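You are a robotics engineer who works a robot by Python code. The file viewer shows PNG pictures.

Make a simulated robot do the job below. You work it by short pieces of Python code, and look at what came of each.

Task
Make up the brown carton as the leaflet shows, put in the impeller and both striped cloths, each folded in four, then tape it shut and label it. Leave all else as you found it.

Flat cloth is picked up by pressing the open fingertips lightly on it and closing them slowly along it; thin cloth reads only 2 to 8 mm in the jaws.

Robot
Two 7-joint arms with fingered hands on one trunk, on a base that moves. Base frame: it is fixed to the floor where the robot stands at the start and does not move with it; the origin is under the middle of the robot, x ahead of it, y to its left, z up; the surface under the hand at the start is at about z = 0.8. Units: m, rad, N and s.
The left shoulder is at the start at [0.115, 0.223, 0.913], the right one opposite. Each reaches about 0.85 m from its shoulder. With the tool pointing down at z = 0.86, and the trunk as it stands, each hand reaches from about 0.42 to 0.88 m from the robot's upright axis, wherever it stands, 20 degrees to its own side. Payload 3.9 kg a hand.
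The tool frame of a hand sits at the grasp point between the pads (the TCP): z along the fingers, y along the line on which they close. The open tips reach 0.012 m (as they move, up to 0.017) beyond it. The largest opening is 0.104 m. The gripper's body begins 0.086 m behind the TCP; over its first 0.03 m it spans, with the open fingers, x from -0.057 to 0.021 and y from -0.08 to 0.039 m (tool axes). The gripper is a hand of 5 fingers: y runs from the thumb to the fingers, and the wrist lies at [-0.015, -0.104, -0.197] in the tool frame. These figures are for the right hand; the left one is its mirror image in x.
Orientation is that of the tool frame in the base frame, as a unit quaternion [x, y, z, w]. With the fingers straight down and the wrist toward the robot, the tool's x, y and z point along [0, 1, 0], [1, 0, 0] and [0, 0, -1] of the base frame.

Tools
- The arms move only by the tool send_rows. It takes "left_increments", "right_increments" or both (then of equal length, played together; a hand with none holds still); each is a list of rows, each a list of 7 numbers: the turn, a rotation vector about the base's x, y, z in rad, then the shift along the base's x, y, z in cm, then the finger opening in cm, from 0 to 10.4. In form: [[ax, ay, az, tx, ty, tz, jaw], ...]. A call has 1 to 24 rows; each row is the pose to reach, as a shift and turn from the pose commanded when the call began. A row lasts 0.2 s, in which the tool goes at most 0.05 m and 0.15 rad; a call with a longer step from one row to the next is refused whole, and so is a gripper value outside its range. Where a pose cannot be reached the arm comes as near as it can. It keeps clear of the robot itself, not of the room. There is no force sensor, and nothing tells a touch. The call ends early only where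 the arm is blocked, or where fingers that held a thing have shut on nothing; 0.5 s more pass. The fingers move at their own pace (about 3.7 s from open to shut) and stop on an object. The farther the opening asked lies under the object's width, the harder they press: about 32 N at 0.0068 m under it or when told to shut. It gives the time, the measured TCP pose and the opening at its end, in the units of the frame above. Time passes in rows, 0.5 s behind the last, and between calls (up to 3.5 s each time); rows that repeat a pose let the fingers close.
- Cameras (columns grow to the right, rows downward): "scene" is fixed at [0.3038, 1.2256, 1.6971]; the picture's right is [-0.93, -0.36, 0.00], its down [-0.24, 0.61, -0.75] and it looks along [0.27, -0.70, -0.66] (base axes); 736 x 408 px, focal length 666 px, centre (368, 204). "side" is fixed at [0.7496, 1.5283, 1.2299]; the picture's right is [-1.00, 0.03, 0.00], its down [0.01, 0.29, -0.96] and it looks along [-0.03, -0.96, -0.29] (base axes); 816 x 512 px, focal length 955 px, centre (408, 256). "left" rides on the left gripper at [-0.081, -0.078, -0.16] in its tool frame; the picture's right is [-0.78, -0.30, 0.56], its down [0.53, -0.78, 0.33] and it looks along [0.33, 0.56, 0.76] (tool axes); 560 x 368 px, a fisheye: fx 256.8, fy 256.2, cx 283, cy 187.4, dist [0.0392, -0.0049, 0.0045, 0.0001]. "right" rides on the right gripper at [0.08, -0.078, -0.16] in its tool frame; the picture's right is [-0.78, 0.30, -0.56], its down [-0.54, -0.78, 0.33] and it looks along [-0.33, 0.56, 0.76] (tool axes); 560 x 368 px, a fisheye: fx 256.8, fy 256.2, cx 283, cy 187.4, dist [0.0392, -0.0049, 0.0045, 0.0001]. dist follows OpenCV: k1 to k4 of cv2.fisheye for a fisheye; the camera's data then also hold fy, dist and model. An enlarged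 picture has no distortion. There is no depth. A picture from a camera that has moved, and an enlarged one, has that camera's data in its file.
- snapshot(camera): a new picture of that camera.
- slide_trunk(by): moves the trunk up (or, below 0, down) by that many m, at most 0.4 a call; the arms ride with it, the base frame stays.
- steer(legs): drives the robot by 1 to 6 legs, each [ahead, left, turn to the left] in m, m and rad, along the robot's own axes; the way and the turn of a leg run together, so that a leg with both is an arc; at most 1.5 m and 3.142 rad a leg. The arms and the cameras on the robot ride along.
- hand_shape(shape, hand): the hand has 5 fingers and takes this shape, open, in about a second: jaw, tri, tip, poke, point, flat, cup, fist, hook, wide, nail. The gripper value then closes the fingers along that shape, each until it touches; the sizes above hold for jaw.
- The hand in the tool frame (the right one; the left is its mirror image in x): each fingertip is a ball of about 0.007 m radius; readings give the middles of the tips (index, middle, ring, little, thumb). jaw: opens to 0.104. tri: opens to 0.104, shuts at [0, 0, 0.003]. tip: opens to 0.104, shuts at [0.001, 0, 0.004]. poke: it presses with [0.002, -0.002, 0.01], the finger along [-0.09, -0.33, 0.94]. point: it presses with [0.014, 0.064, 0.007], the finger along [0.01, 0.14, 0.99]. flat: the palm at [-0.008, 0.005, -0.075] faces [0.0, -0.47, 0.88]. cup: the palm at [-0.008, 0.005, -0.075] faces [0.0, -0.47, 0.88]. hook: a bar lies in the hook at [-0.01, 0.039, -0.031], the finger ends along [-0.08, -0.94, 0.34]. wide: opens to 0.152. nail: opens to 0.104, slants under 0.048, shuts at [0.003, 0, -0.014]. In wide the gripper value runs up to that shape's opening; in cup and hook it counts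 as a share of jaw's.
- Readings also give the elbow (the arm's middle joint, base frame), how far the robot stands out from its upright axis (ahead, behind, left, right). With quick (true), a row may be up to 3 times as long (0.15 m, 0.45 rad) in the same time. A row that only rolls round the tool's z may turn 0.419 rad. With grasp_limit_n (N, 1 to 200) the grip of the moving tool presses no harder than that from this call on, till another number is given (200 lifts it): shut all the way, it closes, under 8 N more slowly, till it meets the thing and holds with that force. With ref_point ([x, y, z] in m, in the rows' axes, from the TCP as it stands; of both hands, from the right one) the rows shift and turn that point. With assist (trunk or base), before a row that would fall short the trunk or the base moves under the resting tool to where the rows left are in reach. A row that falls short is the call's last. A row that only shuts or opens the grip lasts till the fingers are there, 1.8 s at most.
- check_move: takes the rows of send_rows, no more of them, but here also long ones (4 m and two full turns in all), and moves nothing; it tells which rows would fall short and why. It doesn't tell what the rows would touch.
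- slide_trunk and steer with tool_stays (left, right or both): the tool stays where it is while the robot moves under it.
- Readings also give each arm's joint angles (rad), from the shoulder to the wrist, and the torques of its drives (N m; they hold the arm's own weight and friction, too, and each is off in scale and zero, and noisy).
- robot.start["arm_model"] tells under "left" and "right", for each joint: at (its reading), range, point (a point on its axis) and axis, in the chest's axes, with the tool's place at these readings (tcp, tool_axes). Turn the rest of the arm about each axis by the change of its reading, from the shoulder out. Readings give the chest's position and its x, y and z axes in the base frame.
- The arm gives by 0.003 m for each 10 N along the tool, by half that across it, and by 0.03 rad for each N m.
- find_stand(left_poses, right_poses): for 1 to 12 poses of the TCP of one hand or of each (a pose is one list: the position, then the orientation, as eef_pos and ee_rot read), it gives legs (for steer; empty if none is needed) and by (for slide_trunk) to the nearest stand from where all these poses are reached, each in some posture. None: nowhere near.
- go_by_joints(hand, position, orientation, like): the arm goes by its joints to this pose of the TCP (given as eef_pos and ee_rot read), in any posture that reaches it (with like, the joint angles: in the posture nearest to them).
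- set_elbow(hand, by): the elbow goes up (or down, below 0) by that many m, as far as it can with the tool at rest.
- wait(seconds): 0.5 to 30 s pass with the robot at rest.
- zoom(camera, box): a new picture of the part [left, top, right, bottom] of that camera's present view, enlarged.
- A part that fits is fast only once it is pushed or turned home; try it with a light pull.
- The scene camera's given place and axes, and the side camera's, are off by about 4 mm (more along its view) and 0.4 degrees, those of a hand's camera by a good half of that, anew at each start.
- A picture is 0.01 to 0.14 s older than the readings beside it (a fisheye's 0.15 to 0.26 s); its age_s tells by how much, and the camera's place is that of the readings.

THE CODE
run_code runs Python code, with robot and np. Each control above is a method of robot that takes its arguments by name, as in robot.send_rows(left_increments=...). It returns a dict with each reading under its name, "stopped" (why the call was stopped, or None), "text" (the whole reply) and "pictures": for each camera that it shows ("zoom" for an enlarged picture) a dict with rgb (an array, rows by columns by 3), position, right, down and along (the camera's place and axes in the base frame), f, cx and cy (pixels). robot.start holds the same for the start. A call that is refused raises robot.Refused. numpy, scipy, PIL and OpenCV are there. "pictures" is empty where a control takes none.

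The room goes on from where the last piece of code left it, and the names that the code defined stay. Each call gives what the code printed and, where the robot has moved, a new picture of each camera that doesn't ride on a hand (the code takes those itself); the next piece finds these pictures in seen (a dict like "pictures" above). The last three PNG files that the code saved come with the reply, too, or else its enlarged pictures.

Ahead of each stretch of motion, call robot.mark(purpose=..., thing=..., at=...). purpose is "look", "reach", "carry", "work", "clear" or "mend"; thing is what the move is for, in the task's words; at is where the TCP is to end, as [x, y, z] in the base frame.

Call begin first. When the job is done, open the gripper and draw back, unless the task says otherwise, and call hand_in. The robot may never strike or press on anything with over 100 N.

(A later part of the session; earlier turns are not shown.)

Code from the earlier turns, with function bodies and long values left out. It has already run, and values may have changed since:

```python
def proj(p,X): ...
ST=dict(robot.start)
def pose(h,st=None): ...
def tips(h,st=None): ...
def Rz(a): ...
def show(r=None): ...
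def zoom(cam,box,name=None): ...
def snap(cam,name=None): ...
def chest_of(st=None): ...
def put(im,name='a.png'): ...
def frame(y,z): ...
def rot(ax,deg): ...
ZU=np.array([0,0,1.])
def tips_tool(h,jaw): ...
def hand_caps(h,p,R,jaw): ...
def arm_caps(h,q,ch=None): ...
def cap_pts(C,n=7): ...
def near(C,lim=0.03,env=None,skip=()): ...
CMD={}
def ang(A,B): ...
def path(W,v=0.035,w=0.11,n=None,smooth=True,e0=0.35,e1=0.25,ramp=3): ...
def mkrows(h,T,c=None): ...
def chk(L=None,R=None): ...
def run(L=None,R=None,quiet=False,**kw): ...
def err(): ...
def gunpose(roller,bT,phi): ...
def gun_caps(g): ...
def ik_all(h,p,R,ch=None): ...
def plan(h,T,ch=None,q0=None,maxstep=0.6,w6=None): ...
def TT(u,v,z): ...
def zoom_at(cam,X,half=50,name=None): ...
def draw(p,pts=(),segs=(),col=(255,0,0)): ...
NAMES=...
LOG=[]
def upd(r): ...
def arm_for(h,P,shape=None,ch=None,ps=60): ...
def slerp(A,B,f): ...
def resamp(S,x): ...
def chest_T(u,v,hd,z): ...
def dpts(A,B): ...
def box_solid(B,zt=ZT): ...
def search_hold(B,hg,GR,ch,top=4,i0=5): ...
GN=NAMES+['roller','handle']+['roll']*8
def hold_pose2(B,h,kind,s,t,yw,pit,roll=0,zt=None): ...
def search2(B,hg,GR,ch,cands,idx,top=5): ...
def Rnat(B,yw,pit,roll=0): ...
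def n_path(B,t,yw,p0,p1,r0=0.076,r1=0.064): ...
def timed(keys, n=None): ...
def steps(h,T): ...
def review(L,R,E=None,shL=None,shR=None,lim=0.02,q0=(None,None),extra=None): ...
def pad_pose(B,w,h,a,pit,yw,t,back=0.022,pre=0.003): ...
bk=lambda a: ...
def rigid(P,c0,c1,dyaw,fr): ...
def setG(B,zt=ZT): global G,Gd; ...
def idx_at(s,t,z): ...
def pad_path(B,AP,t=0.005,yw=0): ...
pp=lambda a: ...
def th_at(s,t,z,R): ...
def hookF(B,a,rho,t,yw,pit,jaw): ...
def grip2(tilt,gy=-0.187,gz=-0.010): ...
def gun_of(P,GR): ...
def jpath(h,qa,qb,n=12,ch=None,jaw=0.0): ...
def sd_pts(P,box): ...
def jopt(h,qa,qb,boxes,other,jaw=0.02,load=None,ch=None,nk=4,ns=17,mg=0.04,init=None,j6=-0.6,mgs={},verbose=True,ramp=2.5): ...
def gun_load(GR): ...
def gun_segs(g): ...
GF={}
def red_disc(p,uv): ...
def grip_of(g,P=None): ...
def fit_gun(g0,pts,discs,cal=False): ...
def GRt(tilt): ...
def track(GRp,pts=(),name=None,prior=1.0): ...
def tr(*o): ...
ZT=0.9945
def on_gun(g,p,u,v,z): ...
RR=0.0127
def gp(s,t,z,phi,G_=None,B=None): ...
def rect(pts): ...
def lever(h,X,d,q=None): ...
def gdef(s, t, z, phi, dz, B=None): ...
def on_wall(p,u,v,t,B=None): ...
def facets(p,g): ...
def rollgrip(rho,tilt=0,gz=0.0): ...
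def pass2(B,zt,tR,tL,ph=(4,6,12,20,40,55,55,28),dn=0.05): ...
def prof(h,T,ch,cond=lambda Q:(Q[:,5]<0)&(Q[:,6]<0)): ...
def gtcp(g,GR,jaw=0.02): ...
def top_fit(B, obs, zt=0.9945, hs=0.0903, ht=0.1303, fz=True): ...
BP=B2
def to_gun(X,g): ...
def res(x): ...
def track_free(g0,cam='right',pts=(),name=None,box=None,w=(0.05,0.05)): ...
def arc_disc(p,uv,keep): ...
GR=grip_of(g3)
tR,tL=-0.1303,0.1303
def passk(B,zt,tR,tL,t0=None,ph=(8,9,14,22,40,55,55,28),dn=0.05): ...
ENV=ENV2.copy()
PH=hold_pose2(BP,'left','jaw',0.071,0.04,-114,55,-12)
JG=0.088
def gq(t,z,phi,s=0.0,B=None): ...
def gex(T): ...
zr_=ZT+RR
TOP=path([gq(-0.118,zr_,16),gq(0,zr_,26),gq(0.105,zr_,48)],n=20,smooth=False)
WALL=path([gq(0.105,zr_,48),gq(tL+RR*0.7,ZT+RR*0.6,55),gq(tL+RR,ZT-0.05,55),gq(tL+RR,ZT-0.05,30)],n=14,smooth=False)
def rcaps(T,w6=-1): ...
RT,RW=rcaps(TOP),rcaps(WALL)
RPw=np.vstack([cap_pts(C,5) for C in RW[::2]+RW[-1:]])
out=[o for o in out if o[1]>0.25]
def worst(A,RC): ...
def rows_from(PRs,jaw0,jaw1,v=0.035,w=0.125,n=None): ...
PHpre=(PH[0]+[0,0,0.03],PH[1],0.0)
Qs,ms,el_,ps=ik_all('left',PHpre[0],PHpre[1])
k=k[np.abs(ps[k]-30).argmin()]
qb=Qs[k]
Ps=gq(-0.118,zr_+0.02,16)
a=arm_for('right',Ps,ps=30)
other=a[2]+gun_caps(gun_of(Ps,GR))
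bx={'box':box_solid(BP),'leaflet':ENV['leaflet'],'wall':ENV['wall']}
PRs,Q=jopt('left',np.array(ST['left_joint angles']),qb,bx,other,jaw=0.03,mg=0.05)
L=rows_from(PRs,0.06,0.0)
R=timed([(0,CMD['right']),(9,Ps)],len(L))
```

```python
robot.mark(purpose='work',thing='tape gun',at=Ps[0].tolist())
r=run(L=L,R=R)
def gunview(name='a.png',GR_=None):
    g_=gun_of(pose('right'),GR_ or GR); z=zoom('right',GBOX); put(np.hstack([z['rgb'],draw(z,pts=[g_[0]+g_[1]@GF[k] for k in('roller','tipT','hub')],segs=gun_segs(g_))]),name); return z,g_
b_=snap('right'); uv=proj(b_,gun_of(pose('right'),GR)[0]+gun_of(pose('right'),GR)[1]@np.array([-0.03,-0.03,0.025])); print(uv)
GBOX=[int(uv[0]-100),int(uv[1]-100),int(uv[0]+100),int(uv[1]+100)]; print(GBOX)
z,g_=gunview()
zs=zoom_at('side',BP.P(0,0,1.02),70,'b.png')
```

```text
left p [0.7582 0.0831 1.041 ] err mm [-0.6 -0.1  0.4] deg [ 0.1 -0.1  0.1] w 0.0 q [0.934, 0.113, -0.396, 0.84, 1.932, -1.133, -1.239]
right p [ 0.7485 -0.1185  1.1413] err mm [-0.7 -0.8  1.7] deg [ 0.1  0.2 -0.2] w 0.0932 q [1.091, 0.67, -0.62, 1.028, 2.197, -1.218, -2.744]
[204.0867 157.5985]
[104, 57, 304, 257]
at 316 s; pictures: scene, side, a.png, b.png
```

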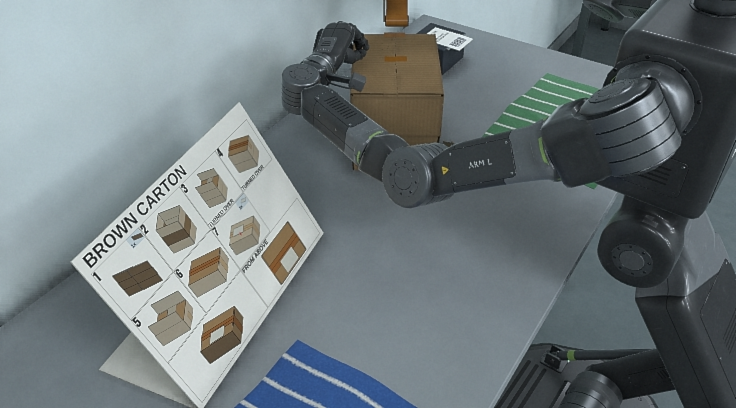

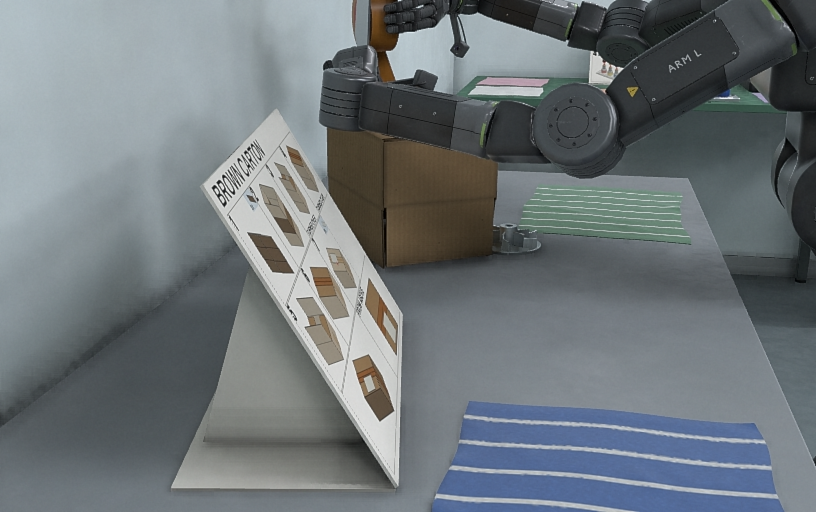

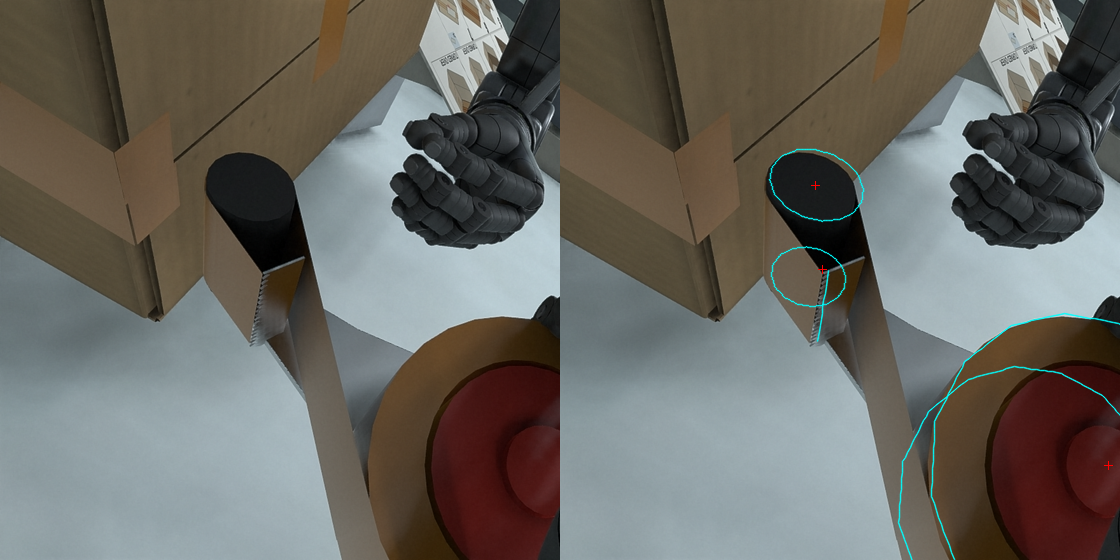

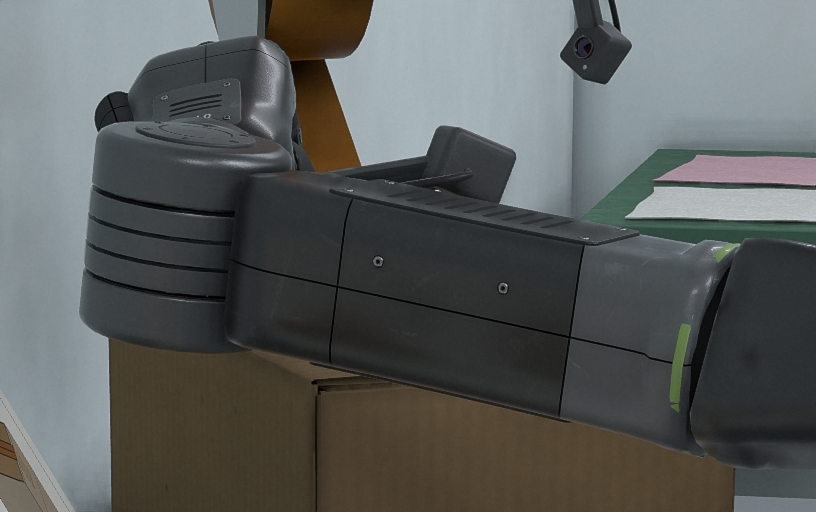

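```python
zc=zoom_at('scene',BP.P(0,0,0.96),55); 
def topsegs(B,zt=ZT,hs=0.0903,tr_=-0.1303,tl_=0.1303):
    c=[B.P(s_,t_,zt) for s_,t_ in((-hs,tr_),(hs,tr_),(hs,tl_),(-hs,tl_))]
    return [(c[i],c[(i+1)%4]) for i in range(4)]+[(p,p-[0,0,0.102]) for p in c]+[(B.P(0,tr_,zt),B.P(0,tl_,zt))]
put(np.vstack([zc['rgb'],draw(zc,segs=topsegs(BP))]),'a.png')
zr=zoom('right',[20,0,240,220]); put(np.hstack([zr['rgb'],draw(zr,segs=topsegs(BP))]),'b.png')
pl=snap('left'); put(draw(pl,segs=topsegs(BP)),'c.png')
```

```text
at 316 s; pictures: a.png, b.png, c.png
```

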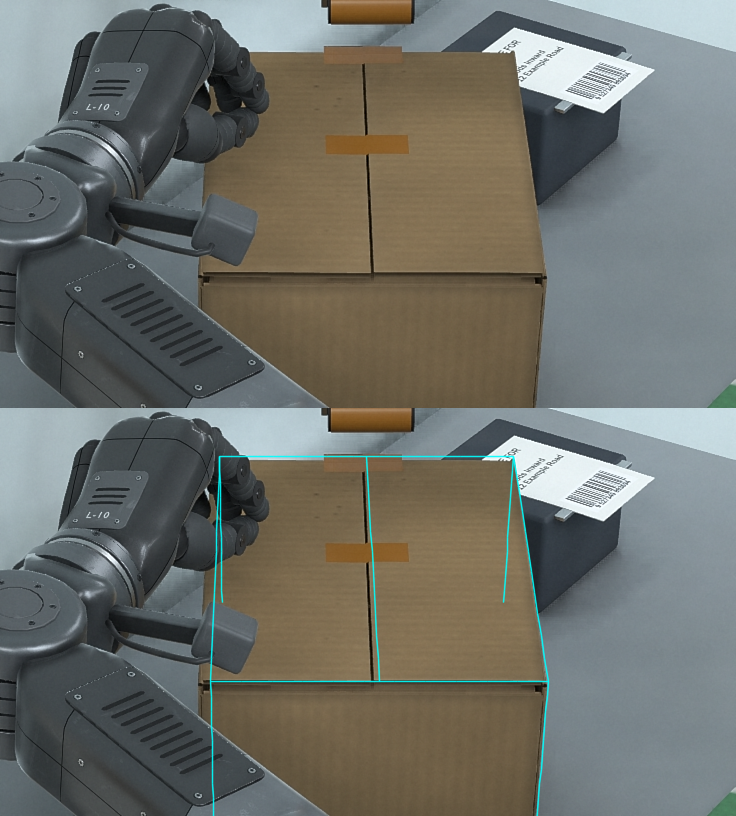

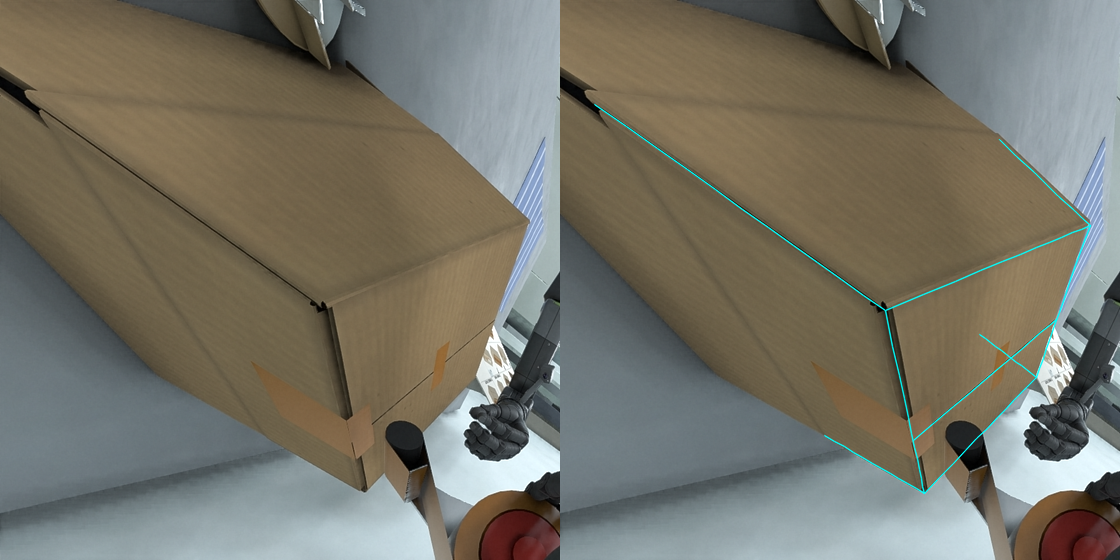

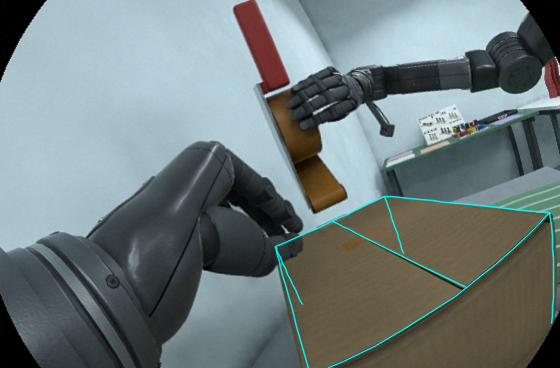

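```python
tR=-0.132; tL=0.130
# grip refinement from the last hand picture
gm=fit_gun(gun_of(pose('right'),GR),[(z,'roller',250,187),(z,'tipT',262,272),(z,'tipB',250,345),(z,'root',303,257),(z,'hub',547,467)],[(z,np.array([(433,466),(438,425),(460,390),(490,371),(525,365),(555,369),(439,510),(455,545)],float))])
GRm=grip_of(gm); print(BP.inv(gm[0]))
PHp=(PH[0]-[0,0,0.008],PH[1],0.0)
R=timed([(0,CMD['right']),(3,gq(tR-RR-0.012,ZT+RR+0.008,12)),(7,gq(tR-RR-0.012,ZT-0.05,8)),(10,gq(tR-RR+0.005,ZT-0.05,8))])
L=timed([(0,CMD['left']),(4,(PH[0]+[0,0,0.003],PH[1],0.0)),(7,PHp)],10)
sl,sr,dm=review(L,R,{'box':box_solid(BP)},extra=gex(R))
print(chk(L,R))
FULL=path([gq(tR-RR,ZT-0.05,8),gq(tR-RR,ZT,9),gq(tR+0.01,zr_,14),gq(0,zr_,24),gq(0.10,zr_,42),gq(tL+RR*0.7,ZT+RR*0.6,54),gq(tL+RR,ZT-0.05,54),gq(tL+RR,ZT-0.05,28)],n=40,smooth=False)
RF=rcaps(FULL); A=sl[-1][1]
print(worst(A,RF[8::3]+RF[-1:]))
```

```text
gun res 1.3 0.64
grip pos [-0.0573 -0.1007  0.0075] rot xyz [  8.4   2.5 -12.6]
[-0.0012 -0.1199  1.0288]
left n 10 ikerr 0.0001 margin 0.43 q [ 0.92  0.03 -0.21  0.68  1.79 -1.23 -1.36] {}
right n 10 ikerr 0.0145 margin 0.03 q [ 1.09  0.36  0.07  0.48  1.61 -1.59 -2.97] {}
 arms (0.147, 'mid2', 'roller') row 0
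 chest 0.398 steps (np.float64(0.009), np.float64(0.0)) (np.float64(0.025), np.float64(0.029))
  left {'box': (-0.008, 6)}
  right {'box': (-0.003, 9)}
check 10 rows: right hand would fall short: row 6, 7, 8 (row 6: joint 7 at its end (1 is at the shoulder); short by 0.017 m and 0.017 rad; another posture of the arm reaches the last pose; with assist the robot looks for a place from which the rows are in reach)
left fingertips at the last pose, as now bent (base frame): [[0.753, 0.077, 1.006], [0.769, 0.076, 1.003], [0.786, 0.079, 1.001], [0.803, 0.087, 1.006], [0.757, 0.084, 0.998]]
right fingertips at the last pose, as now bent (base frame): [[0.745, -0.098, 1.05], [0.75, -0.098, 1.067], [0.751, -0.102, 1.083], [0.741, -0.113, 1.1], [0.781, -0.212, 1.046]]
right hand would fall short: row 6, 7, 8 (row 6: joint 7 at its end (1 is at the shoulder); short by 0.017 m and 0.017 rad; another posture of the arm reaches the last pose; with assist the robot looks for a place from which the rows are in reach)
left fingertips at the last pose, as now bent (base frame): [[0.753, 0.077, 1.006], [0.769, 0.076, 1.003], [0.786, 0.079, 1.001], [0.803, 0.087, 1.006], [0.757, 0.084, 0.998]]
right fingertips at the last pose, as now bent (base frame): [[0.745, -0.098, 1.05], [0.75, -0.098, 1.067], [0.751, -0.102, 1.083], [0.741, -0.113, 1.1], [0.781, -0.212, 1.046]]
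margin 0.01 swivel 6..48
[(0.029, 'idx2', 'roller', 3), (0.035, 'cam', 'roll', 7), (0.036, 'th2', 'roller', 3), (0.038, 'fore', 'handle', 7), (0.046, 'mid2', 'roller', 3)]
at 316 s; pictures: scene, side
```

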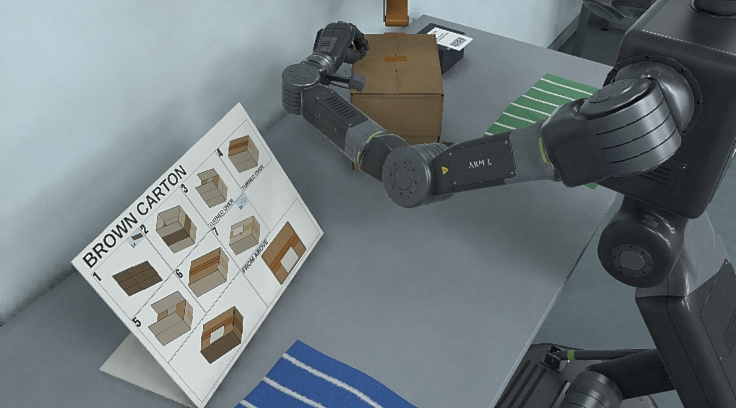

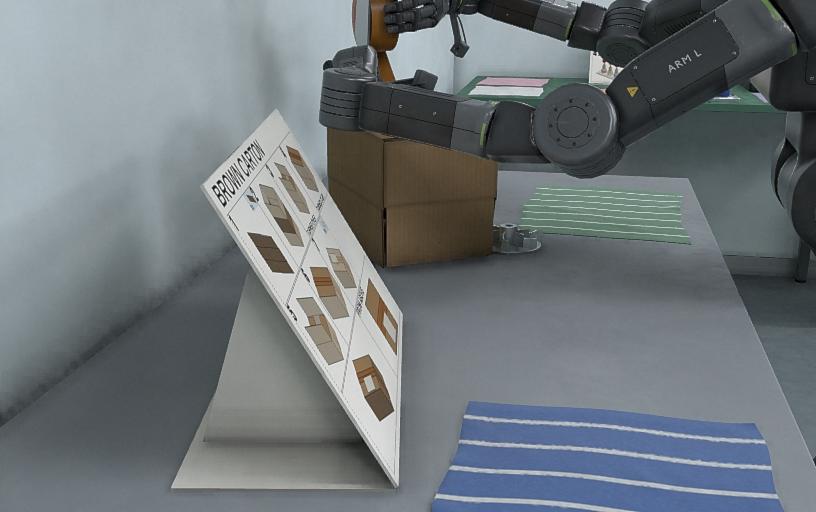

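```python
GR=(0.5*(GR[0]+GRm[0]),slerp(GR[1],GRm[1],0.5))
FULL=path([gq(tR-RR-0.012,ZT-0.05,8),gq(tR-RR,ZT,9),gq(tR+0.01,zr_,14),gq(0,zr_,24),gq(0.10,zr_,42),gq(tL+RR*0.7,ZT+RR*0.6,54),gq(tL+RR,ZT-0.05,54),gq(tL+RR,ZT-0.05,28)],n=40,smooth=False)
EX=gex(FULL); HC_=[hand_caps('right',*P) for P in FULL]
for zc_ in (1.17,1.14,1.11):
    ch=chest_T(0.116,0.302,-3.4,zc_); Q,m=plan('right',FULL,ch,w6=-1); print(zc_,m,np.round(Q[0],2))
    RP=np.vstack([cap_pts(h_+e,5) for h_,e in list(zip(HC_,EX))[10::2]])
    Qs,ms,el_,ps=ik_all('left',PH[0],PH[1],ch)
    for k in np.where((Qs[:,5]<0)&(ps<70))[0][::2]:
        A=hand_caps('left',PH[0],PH[1],0.0)+arm_caps('left',Qs[k],ch)
        print('   ',int(ps[k]),ms[k].round(2),Qs[k].round(2),el_[k].round(2),near(A,0.06),round(dpts(cap_pts(A[15:],6),RP),3))
```

```text
Traceback (most recent call last):
  File "code217", line 6, in <module>
    ch=chest_T(0.116,0.302,-3.4,zc_); Q,m=plan('right',FULL,ch,w6=-1); print(zc_,m,np.round(Q[0],2))
  File "code108", line 8, in chest_T
    c=TT(u,v,0); lean=np.interp(z,[1.147,1.228,1.28],[3.6,0.7,0]); dx=np.interp(z,[1.147,1.228,1.28],[-0.0125,-0.027,-0.03]); return chest_at(c[0],c[1],hd-12.3,z,lean,dx)
  File "code19", line 6, in TT
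    def TT(u,v,z): return RT@np.array([u,v,z])
                          ~~^~~~~~~~~~~~~~~~~~
ValueError: setting an array element with a sequence. The requested array has an inhomogeneous shape after 3 dimensions. The detected shape was (20, 29, 3) + inhomogeneous part.
at 316 s; pictures: none, as the robot has not moved
```

```python
RT=Rz(-12.3); print(TT(0.522,0.173,0))
import types, dis
def gl(co):
    s={i.argval for i in dis.get_instructions(co) if i.opname=='LOAD_GLOBAL'}
    for c_ in co.co_consts:
        if isinstance(c_,types.CodeType): s|=gl(c_)
    return s
used={}
for n_,f_ in list(globals().items()):
    fs=[f_] if isinstance(f_,types.FunctionType) else ([m_ for m_ in vars(f_).values() if isinstance(m_,types.FunctionType)] if isinstance(f_,type) and n_=='Box' else [])
    for ff in fs:
        if ff.__globals__ is globals():
            for u_ in gl(ff.__code__):
                if u_ in globals() and not isinstance(globals()[u_],(types.FunctionType,types.ModuleType,type)): used.setdefault(u_,[]).append(n_)
print({k:v[:3] for k,v in used.items()})
```

```text
[0.5469 0.0578 0.    ]
{'ST': ['pose', 'tips', 'show'], 'CAL': ['fix', 'BA'], 'LOG': ['upd'], 'robot': ['_zoom', '_snap', 'chk'], 'ARM': ['fk', 'ik', 'sim'], 'T_SHUT': ['tips_tool'], 'T_OPEN': ['tips_tool'], 'SHAPES': ['tips_tool', 'shape'], 'MCP': ['hand_caps', '_hc'], 'ENV': ['clear', 'views'], 'ZU': ['views', 'gunpose', 'pass_poses'], 'CMD': ['sync', 'to', 'mkrows'], 'GRIP': ['gun_tcp', 'grip2', 'grip_of'], 'PSI': ['ik_all'], 'RK': ['K', 'toK', 'setK'], 'RT': ['toT', 'TT', 'box_frame'], 'KU': ['Rr_open', 'Rl_open', 'tube_boxes'], 'KV': ['Rr_open', 'pin_path', 'Rblk'], 'TH': ['pry_pose', 'under', 'edge'], 'KE': ['pry_pose'], 'JP': ['pry_pose', 'under', 'edge'], 'pts': ['res'], 'g': ['res'], 'zl':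 ['res'], 'KH': ['under', 'edge', 'under2'], 'TM': ['Lpin', 'eval_spot', 'eval_rel'], 'RLp': ['Lpin'], 'NAMES': ['pairs', 'flap_angle', 'search2'], 'pR0': ['arcR'], 'RR0': ['arcR'], 'WW': ['tube_pt'], 'LL': ['tube_pt'], 'RR2': ['topR', 'pin_path'], 'f': ['tube_segs', 'tube_bx', 'Box'], 'ch0': ['eval_rel'], 'env0': ['eval_rel'], 'mid0': ['tube_at'], 'Gd': ['search_hold', 'search2'], 'ZT': ['hold_pose2'], 'GN': ['search2', 'review', 'worst'], 'AN': ['n_path'], 'fdir': ['pad_pose'], 'FT': ['pad_pose'], 'fn': ['pad_pose'], 'G': ['setG'], 'B3': ['idx_at'], 'ti': ['idx_at'], 'Rh': ['idx_at'], 'tt': ['th_at'], 'BX': ['th_at', 'fi_at'], 'tp': ['fi_at'], 'GF': ['fit_gun', 'track', 'facets'], 'GD': ['fit_gun', 'track', 'facets'], 'GRn': ['GRt', 'gp'], 'BP': ['gp', 'on_wall', 'gq'], 'GRw': ['gdef'], 'HUB': ['rollgrip'], 'RR': ['pass2'], 'GR': ['gq', 'gex', 'gunview'], 'JG': ['gq'], 'GBOX': ['gunview']}
at 316 s; pictures: none, as the robot has not moved
```

```python
for zc_ in (1.17,1.14,1.11):
    ch=chest_T(0.116,0.302,-3.4,zc_); Q,m=plan('right',FULL,ch,w6=-1); print(zc_,m,np.round(Q[0],2))
    RP=np.vstack([cap_pts(h_+e,5) for h_,e in list(zip(HC_,EX))[10::2]])
    Qs,ms,el_,ps=ik_all('left',PH[0],PH[1],ch)
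    for k in np.where((Qs[:,5]<0)&(ps<70))[0][::2]:
        A=hand_caps('left',PH[0],PH[1],0.0)+arm_caps('left',Qs[k],ch)
        print('   ',int(ps[k]),ms[k].round(2),Qs[k].round(2),el_[k].round(2),near(A,0.06),round(dpts(cap_pts(A[15:],6),RP),3))
```

```text
1.17 margin 0.18 swivel 6..48 [ 1.19  0.39  0.04  0.57  1.63 -1.61 -2.82]
    0 0.37 [ 0.92 -0.04 -0.03  0.96  1.53 -1.3  -1.09] [0.51 0.4  0.97] {'leaflet': 0.039} 0.062
    12 0.46 [ 0.93  0.06 -0.21  0.96  1.72 -1.2  -1.1 ] [0.52 0.42 0.98] {'leaflet': 0.039} 0.072
    24 0.55 [ 0.96  0.15 -0.41  0.96  1.91 -1.1  -1.13] [0.53 0.44 0.98] {'leaflet': 0.04} 0.079
    36 0.63 [ 1.01  0.23 -0.6   0.96  2.12 -1.01 -1.18] [0.54 0.47 1.  ] {'leaflet': 0.04} 0.084
    48 0.52 [ 1.07  0.3  -0.81  0.96  2.34 -0.93 -1.25] [0.55 0.48 1.01] {'leaflet': 0.04} 0.087
    59 0.27 [ 1.15  0.35 -1.02  0.96  2.59 -0.87 -1.35] [0.56 0.5  1.04] {'leaflet': 0.041} 0.089
1.14 margin 0.27 swivel 12..48 [ 1.21  0.44 -0.07  0.66  1.74 -1.58 -2.73]
    0 0.36 [ 0.95 -0.04 -0.03  1.04  1.5  -1.31 -1.  ] [0.52 0.39 0.95] {'leaflet': 0.039} 0.066
    12 0.46 [ 0.96  0.06 -0.21  1.04  1.68 -1.2  -1.  ] [0.53 0.42 0.95] {'leaflet': 0.039} 0.076
    24 0.56 [ 0.99  0.16 -0.4   1.04  1.87 -1.09 -1.03] [0.54 0.45 0.96] {'leaflet': 0.039} 0.085
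    36 0.65 [ 1.04  0.25 -0.59  1.04  2.08 -0.99 -1.08] [0.55 0.47 0.97] {'leaflet': 0.039} 0.091
    48 0.56 [ 1.11  0.32 -0.79  1.04  2.3  -0.91 -1.15] [0.56 0.49 0.99] {'leaflet': 0.04} 0.094
    59 0.31 [ 1.19  0.38 -1.01  1.04  2.55 -0.84 -1.26] [0.57 0.5  1.02] {'leaflet': 0.04} 0.097
1.11 margin 0.31 swivel 24..48 [ 1.27  0.51 -0.29  0.67  1.94 -1.51 -2.69]
    0 0.36 [ 0.99 -0.04 -0.02  1.07  1.49 -1.31 -0.93] [0.52 0.39 0.93] {'leaflet': 0.039} 0.069
    12 0.47 [ 1.    0.06 -0.21  1.07  1.66 -1.2  -0.93] [0.53 0.42 0.93] {'leaflet': 0.039} 0.08
    24 0.56 [ 1.03  0.16 -0.39  1.07  1.85 -1.09 -0.95] [0.54 0.45 0.94] {'leaflet': 0.039} 0.088
    36 0.65 [ 1.08  0.25 -0.59  1.07  2.05 -0.99 -1.  ] [0.55 0.47 0.95] {'leaflet': 0.039} 0.092
    48 0.59 [ 1.15  0.33 -0.79  1.07  2.28 -0.9  -1.07] [0.56 0.49 0.97] {'leaflet': 0.039} 0.096
    59 0.34 [ 1.23  0.4  -1.    1.07  2.52 -0.82 -1.18] [0.57 0.51 1.  ] {'leaflet': 0.04} 0.098
at 316 s; pictures: none, as the robot has not moved
```

```python
robot.mark(purpose='work',thing='tape gun',at=CMD['right'][0].tolist())
r=upd(robot.slide_trunk(by=-0.10,tool_stays='both')); show(); err()
```

```text
t 318.2 stopped None
left [0.7584, 0.0834, 1.0418] [0.884, 0.025, -0.104, 0.455] w 0.0 q [1.065, 0.211, -0.463, 1.141, 1.897, -1.038, -0.897] el [0.55, 0.461, 0.962]
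right [0.7486, -0.1184, 1.1419] [-0.135, 0.743, 0.079, 0.651] w 0.094 q [1.318, 0.728, -0.623, 1.14, 2.173, -1.23, -2.506] el [0.326, -0.219, 1.058]
base [0.1775, 0.2705, -0.274] chest [0.1712, 0.2711, 1.1277] [0.9604, -0.266, -0.0831] trunk [-0.242, 0.149] [0.7, 0.4, 0.35, 0.51]
left p [0.7584 0.0834 1.0418] err mm [-0.4  0.2  1.2] deg [ 0.2 -0.1  0.1] w 0.0 q [1.065, 0.211, -0.463, 1.141, 1.897, -1.038, -0.897]
right p [ 0.7486 -0.1184  1.1419] err mm [-0.6 -0.7  2.3] deg [-0.1  0.3 -0.2] w 0.094 q [1.318, 0.728, -0.623, 1.14, 2.173, -1.23, -2.506]
at 318 s; pictures: scene, side
```

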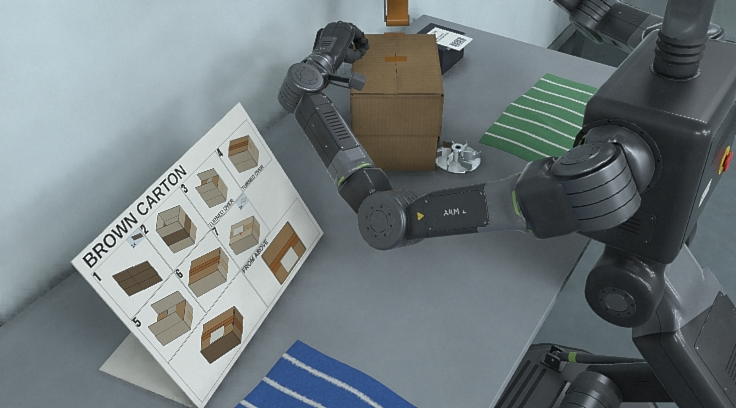

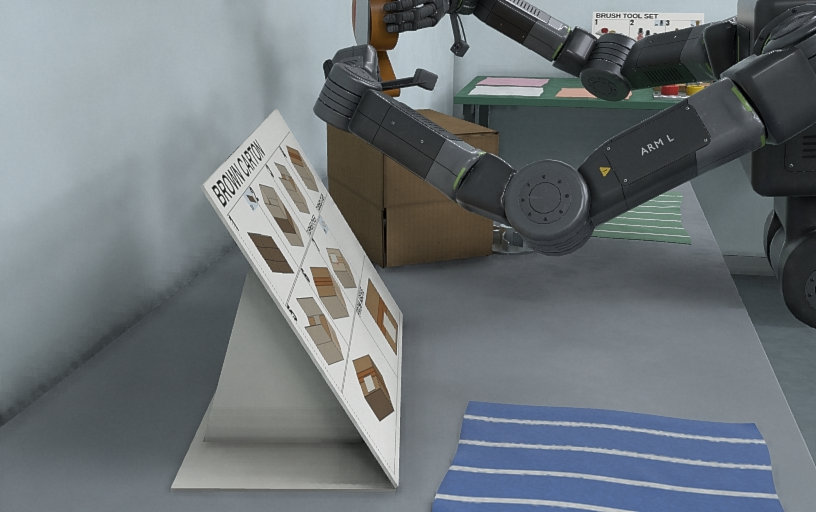

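```python
R=timed([(0,CMD['right']),(3,gq(tR-RR-0.012,ZT+RR+0.008,12)),(7,gq(tR-RR-0.010,ZT-0.05,8)),(10,gq(tR-RR+0.005,ZT-0.05,8))])
L=timed([(0,CMD['left']),(4,(PH[0]+[0,0,0.002],PH[1],0.0)),(7,PHp)],10)
sl,sr,dm=review(L,R,None,extra=gex(R))
tx=robot.check_move(left_increments=mkrows('left',L),right_increments=mkrows('right',R))['text']; print(tx[:200]); assert 'every row is in reach' in tx
robot.mark(purpose='work',thing='tape',at=R[-1][0].tolist())
r=run(L=L,R=R)
z,g_=gunview(); print(BP.inv(g_[0]))
zc=zoom_at('scene',BP.P(0,0,0.96),55); put(draw(zc,segs=topsegs(BP)),'b.png')
print(LOG[-2]['left_joint torques'],LOG[-1]['left_joint torques'],LOG[-2]['right_joint torques'],LOG[-1]['right_joint torques'])
```

```text
left n 10 ikerr 0.0000 margin 0.53 q [ 0.99  0.13 -0.32  1.08  1.79 -1.13 -0.98] {}
right n 10 ikerr 0.0002 margin 0.33 q [ 1.14  0.45 -0.05  0.86  1.76 -1.54 -2.61] {}
 arms (0.148, 'mid2', 'roller') row 0
 chest 0.378 steps (np.float64(0.009), np.float64(0.0)) (np.float64(0.025), np.float64(0.029))
every row is in reach
left fingertips at the last pose, as now bent (base frame): [[0.752, 0.077, 1.007], [0.768, 0.077, 1.002], [0.786, 0.079, 1.001], [0.803, 0.087, 1.006], [0.757, 0.083, 0.998]]
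ri
left p [0.7583 0.0831 1.0035] err mm [-0.5 -0.1  0.9] deg [ 0.2 -0.1  0.1] w 0.0 q [1.007, 0.194, -0.445, 1.108, 1.904, -1.052, -0.986]
right p [ 0.7627 -0.1523  1.0539] err mm [-0.1 -0.9  1.9] deg [-0.2  0.3 -0.1] w 0.094 q [1.211, 0.66, -0.576, 0.888, 2.253, -1.325, -2.693]
[-0.0009 -0.1407  0.9463]
[18.31, -2.04, 4.7, 4.75, 1.01, 0.39, -0.01] [18.17, -1.37, 4.15, 5.19, 0.72, 0.27, 0.06] [18.47, 2.32, 6.67, 2.98, 1.76, 1.21, 0.04] [19.38, 3.26, 6.28, 4.35, 2.21, 0.46, 0.02]
at 321 s; pictures: scene, side, a.png, b.png
```

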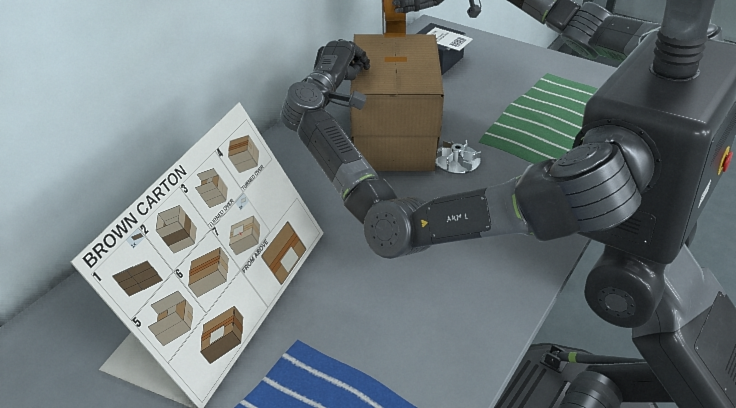

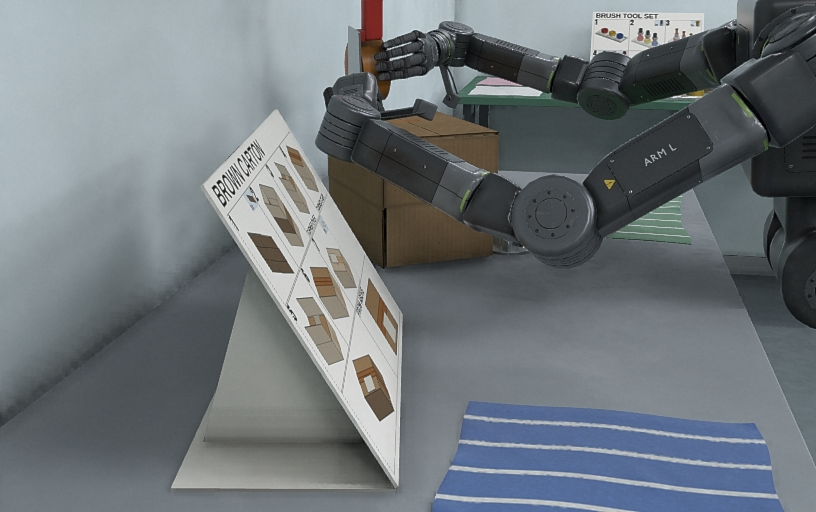

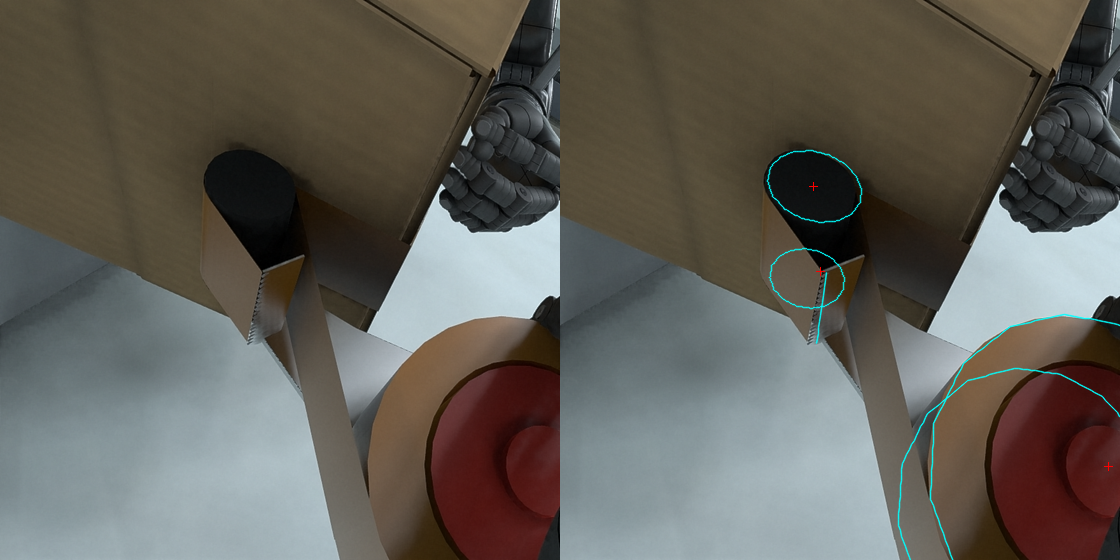

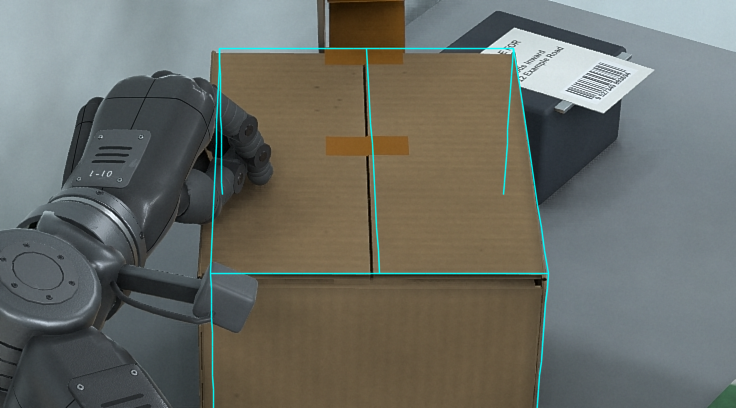

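```python
print(BP.inv(tips('left')).round(4)); print(ST['left_fingertips'])
for a_,b_ in (((487,72),(327,304)),((474,74),(321,307)),((372,328),(364,489)),((410,240),(348,420))):
    X_=tr((z,*a_),(zr,*b_)); X_=X_[0] if isinstance(X_,tuple) else X_; print(BP.inv(X_).round(4))
zl=zoom_at('left',tips('left')[4],70,'a.png')
zs=zoom_at('side',BP.P(0.05,0.05,1.0),50,'b.png')
```

```text
[[0.0627 0.0387 1.0042]
 [0.0804 0.0286 1.0019]
 [0.096  0.0256 0.9977]
 [0.114  0.0275 1.0029]
 [0.0726 0.0348 1.0101]]
[[-0.0082, 0.0005, 0.0025], [0.0121, 0.0033, 0.003], [0.0281, 0.0005, 0.0007], [0.0424, 0.0021, -0.0115], [0.001, 0.0068, -0.0025]]
[-0.0899 -0.1258  0.9919]
[-0.0878 -0.1267  0.9894]
[ 0.0559 -0.1304  0.9989]
[-0.0214 -0.1287  0.9933]
at 321 s; pictures: a.png, b.png
```

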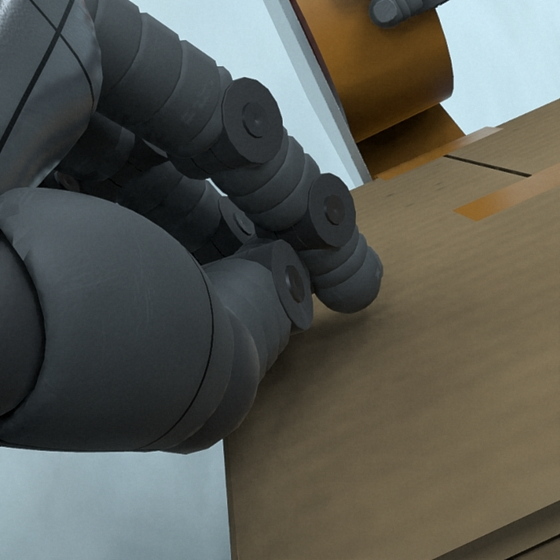

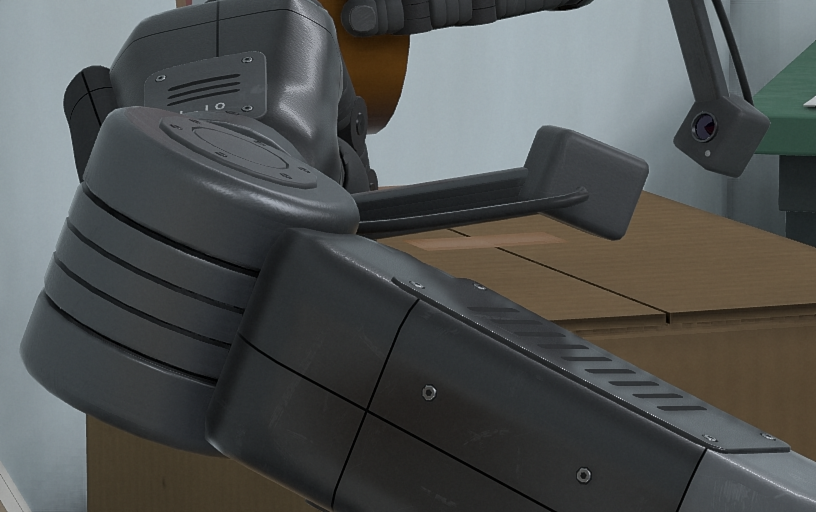

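```python
c_=BP.P(0.001,0.002,0); BP.x,BP.y=c_[0],c_[1]; tR,tL=-0.1305,0.1305
PHp=(CMD['left'][0]-[0,0,0.009]-BP.S*0.002,PH[1],0.0)
L=timed([(0,CMD['left']),(3,PHp)],5)
R=timed([(0,CMD['right']),(2,CMD['right']),(5,gq(tR-RR+0.007,ZT-0.052,8))])
r=run(L=L,R=R)
z,g_=gunview(); print(BP.inv(g_[0])); print(BP.inv(tips('left')).round(4))
zc=zoom_at('scene',BP.P(0,0,0.96),55); put(draw(zc,segs=topsegs(BP)),'b.png')
print(LOG[-2]['left_joint torques'],LOG[-1]['left_joint torques'],LOG[-2]['right_joint torques'],LOG[-1]['right_joint torques'])
```

```text
left p [0.7571 0.0848 1.0008] err mm [0.1 2.3 7.2] deg [-0.4 -0.5  0.1] w 0.0 q [0.995, 0.192, -0.438, 1.11, 1.908, -1.052, -1.005]
right p [ 0.7609 -0.147   1.0514] err mm [-0.9 -1.1  1.4] deg [-0.7  0.  -0.2] w 0.0944 q [1.194, 0.663, -0.574, 0.918, 2.248, -1.307, -2.691]
[-0.0016 -0.1382  0.9433]
[[0.0612 0.0354 1.0028]
 [0.0774 0.0267 1.0012]
 [0.0938 0.0237 0.9981]
 [0.1138 0.0279 1.    ]
 [0.0712 0.036  1.0049]]
[18.17, -1.37, 4.15, 5.19, 0.72, 0.27, 0.06] [11.73, -2.1, 0.82, 1.73, -0.98, -0.19, -0.09] [19.38, 3.26, 6.28, 4.35, 2.21, 0.46, 0.02] [19.18, 2.36, 5.74, 5.46, 2.68, 0.02, 0.37]
at 322 s; pictures: scene, side, a.png, b.png
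```

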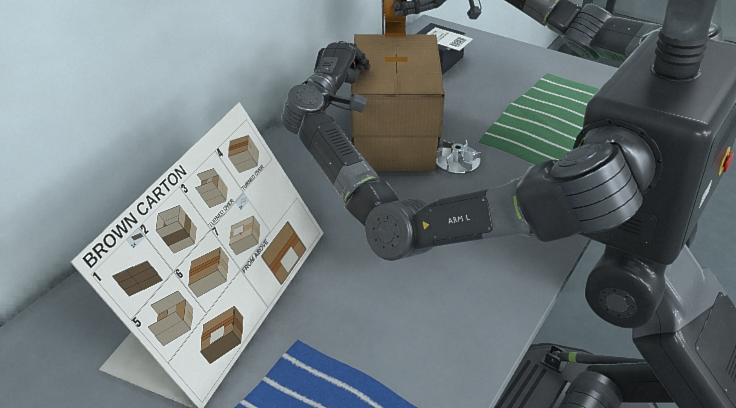

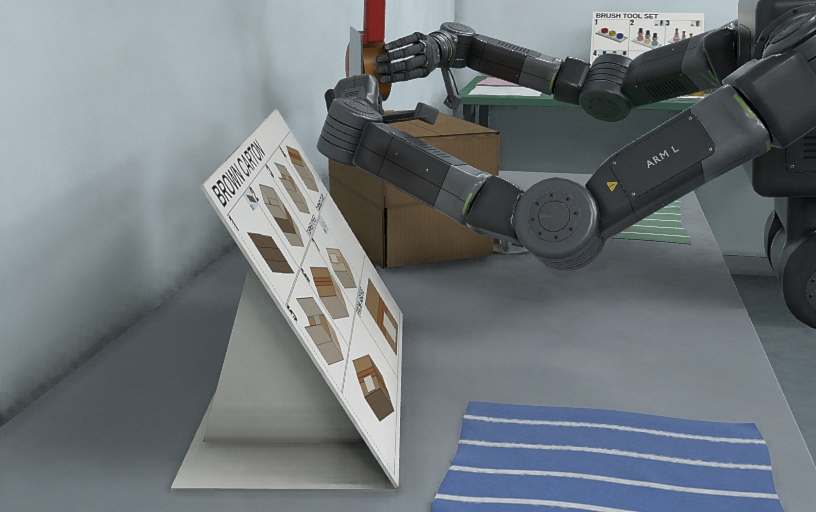

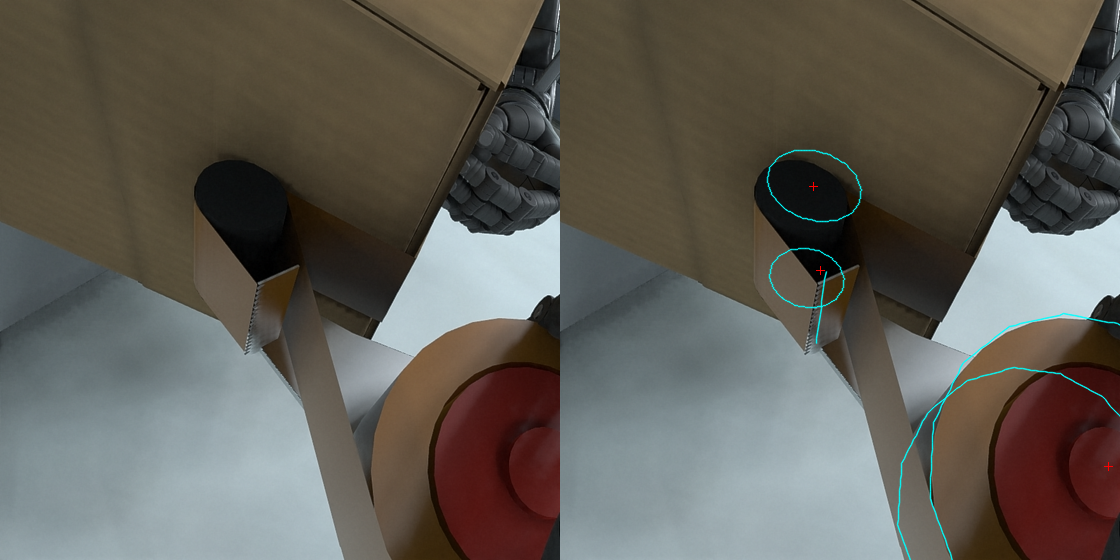

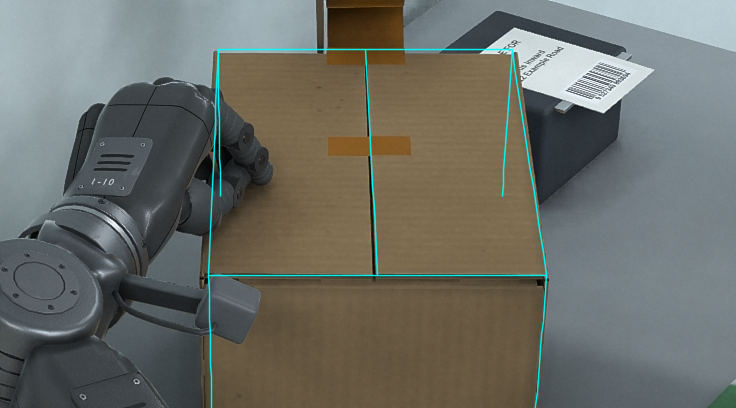

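```python
R=timed([(0,CMD['right']),(2,gq(tR-RR+0.0115,ZT-0.052,6)),(4,gq(tR-RR+0.0115,ZT-0.042,6))])
r=run(R=R)
z,g_=gunview(); print(BP.inv(g_[0]))
print(LOG[-2]['right_joint torques'],LOG[-1]['right_joint torques'])
```

```text
left p [0.7565 0.0841 1.0004] err mm [-0.5  1.6  6.8] deg [-0.2 -0.4  0.2] w 0.0 q [0.993, 0.194, -0.438, 1.114, 1.908, -1.051, -1.002]
right p [ 0.761  -0.148   1.0597] err mm [-0.5 -2.8  1.3] deg [-0.9  0.1 -0.3] w 0.0944 q [1.204, 0.66, -0.565, 0.915, 2.251, -1.311, -2.656]
[-0.002  -0.1358  0.953 ]
[19.18, 2.36, 5.74, 5.46, 2.68, 0.02, 0.37] [19.49, 1.44, 5.32, 6.14, 3.01, -0.17, 0.58]
at 324 s; pictures: scene, side, a.png
```

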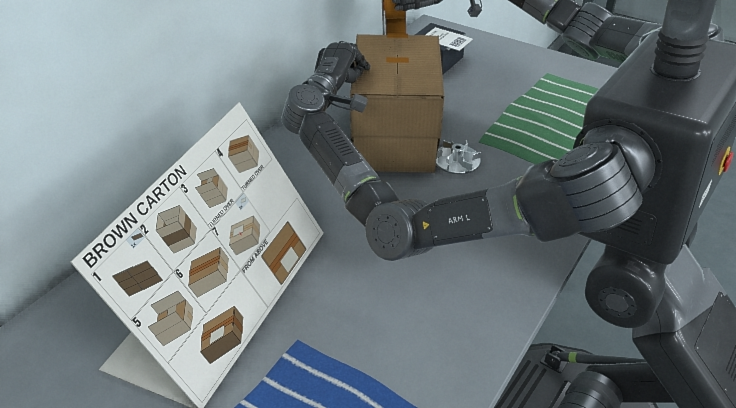

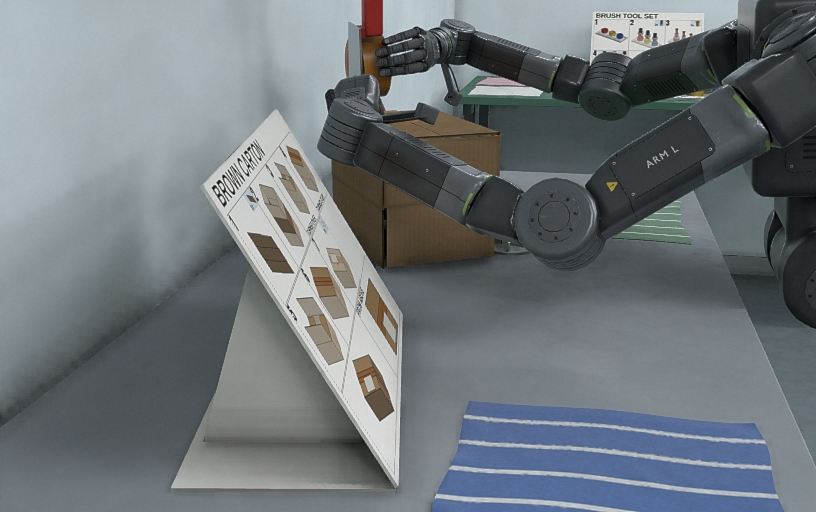

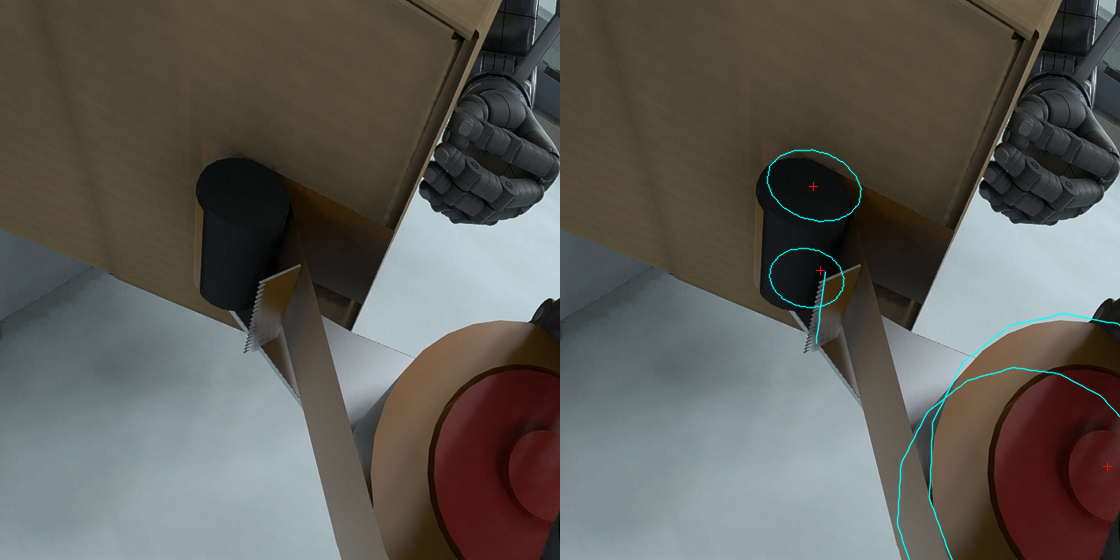

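```python
def gforce(t,z,phi,n,F,B=None,s=0.0,ct=0.00048,cr=0.086):
    # roller centre at (t,z), surface normal n=(nt,nz), wanted force F -> commanded TCP
    B=B or BP; c,s_=np.cos(np.radians(phi)),np.sin(np.radians(phi))
    r_=np.array([0.0604*c-0.1046*s_,-0.0604*s_-0.1046*c]); Fv=F*np.array(n,float)
    M=r_[0]*Fv[1]-r_[1]*Fv[0]; dth=cr*M; d=ct*Fv+dth*np.array([-r_[1],r_[0]])
    return gq(t-d[0],z-d[1]-0.0015,phi+np.degrees(dth),s,B)
def corner_pts(tc,zc,a0,a1,n): return [(tc+RR*np.cos(a),zc+RR*np.sin(a),(np.cos(a),np.sin(a))) for a in np.radians(np.linspace(a0,a1,n))]
tRe=tR+0.002
K1=[gforce(tRe-RR,z_,9,(-1,0),6.3) for z_ in (ZT-0.034,ZT-0.023,ZT-0.012)]
K1+=[gforce(t_,z_,ph,n_,F) for (t_,z_,n_),ph,F in zip(corner_pts(tRe+0.001,ZT-0.001,175,90,5),(9.5,10,11,12,13),(6.2,6,6,6.3,7))]
K1+=[gforce(t_,ZT+RR,np.interp(t_,[-0.128,0,0.10],[13,25,43]),(0,1),7.5) for t_ in np.arange(-0.117,-0.05,0.012)]
print(np.array([np.r_[BP.inv(gun_of(P,GR)[0])[1:]] for P in [CMD['right']]+K1]).round(4))
sl,sr,dm=review(None,K1,None,extra=gex(K1))
r=run(R=K1)
z,g_=gunview(); print(BP.inv(g_[0]))
zc=zoom_at('scene',BP.P(0,0,0.96),55); put(draw(zc,segs=topsegs(BP)),'b.png')
print(LOG[-2]['right_joint torques'],LOG[-1]['right_joint torques'])
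```

```text
[[-0.1317  0.9525]
 [-0.1313  0.9616]
 [-0.1313  0.9726]
 [-0.1313  0.9836]
 [-0.1306  0.9953]
 [-0.1314  0.9981]
 [-0.1313  1.0002]
 [-0.1306  1.0012]
 [-0.13    1.0006]
 [-0.1195  1.0014]
 [-0.1073  1.0015]
 [-0.0952  1.0016]
 [-0.083   1.0017]
 [-0.0708  1.0017]
 [-0.0587  1.0018]]
right n 14 ikerr 0.0002 margin 0.43 q [ 1.05  0.52 -0.23  1.47  1.73 -1.33 -2.3 ] {}
 arms (0.082, 'idx2', 'roller') row 13
 chest 0.378 steps None (np.float64(0.014), np.float64(0.042))
left p [0.7562 0.0844 0.9998] err mm [-0.8  1.9  6.2] deg [-0.4 -0.4  0.1] w 0.0 q [0.995, 0.19, -0.438, 1.107, 1.908, -1.052, -1.007]
right p [ 0.7242 -0.0507  1.1194] err mm [-1.3  0.1  3.2] deg [0.3 0.1 0.1] w 0.094 q [1.206, 0.787, -0.661, 1.473, 2.1, -1.037, -2.4]
[-0.0011 -0.0574  1.0052]
[19.49, 1.44, 5.32, 6.14, 3.01, -0.17, 0.58] [14.48, 4.04, 5.66, 2.03, 0.82, 0.72, 0.24]
at 327 s; pictures: scene, side, a.png, b.png
```

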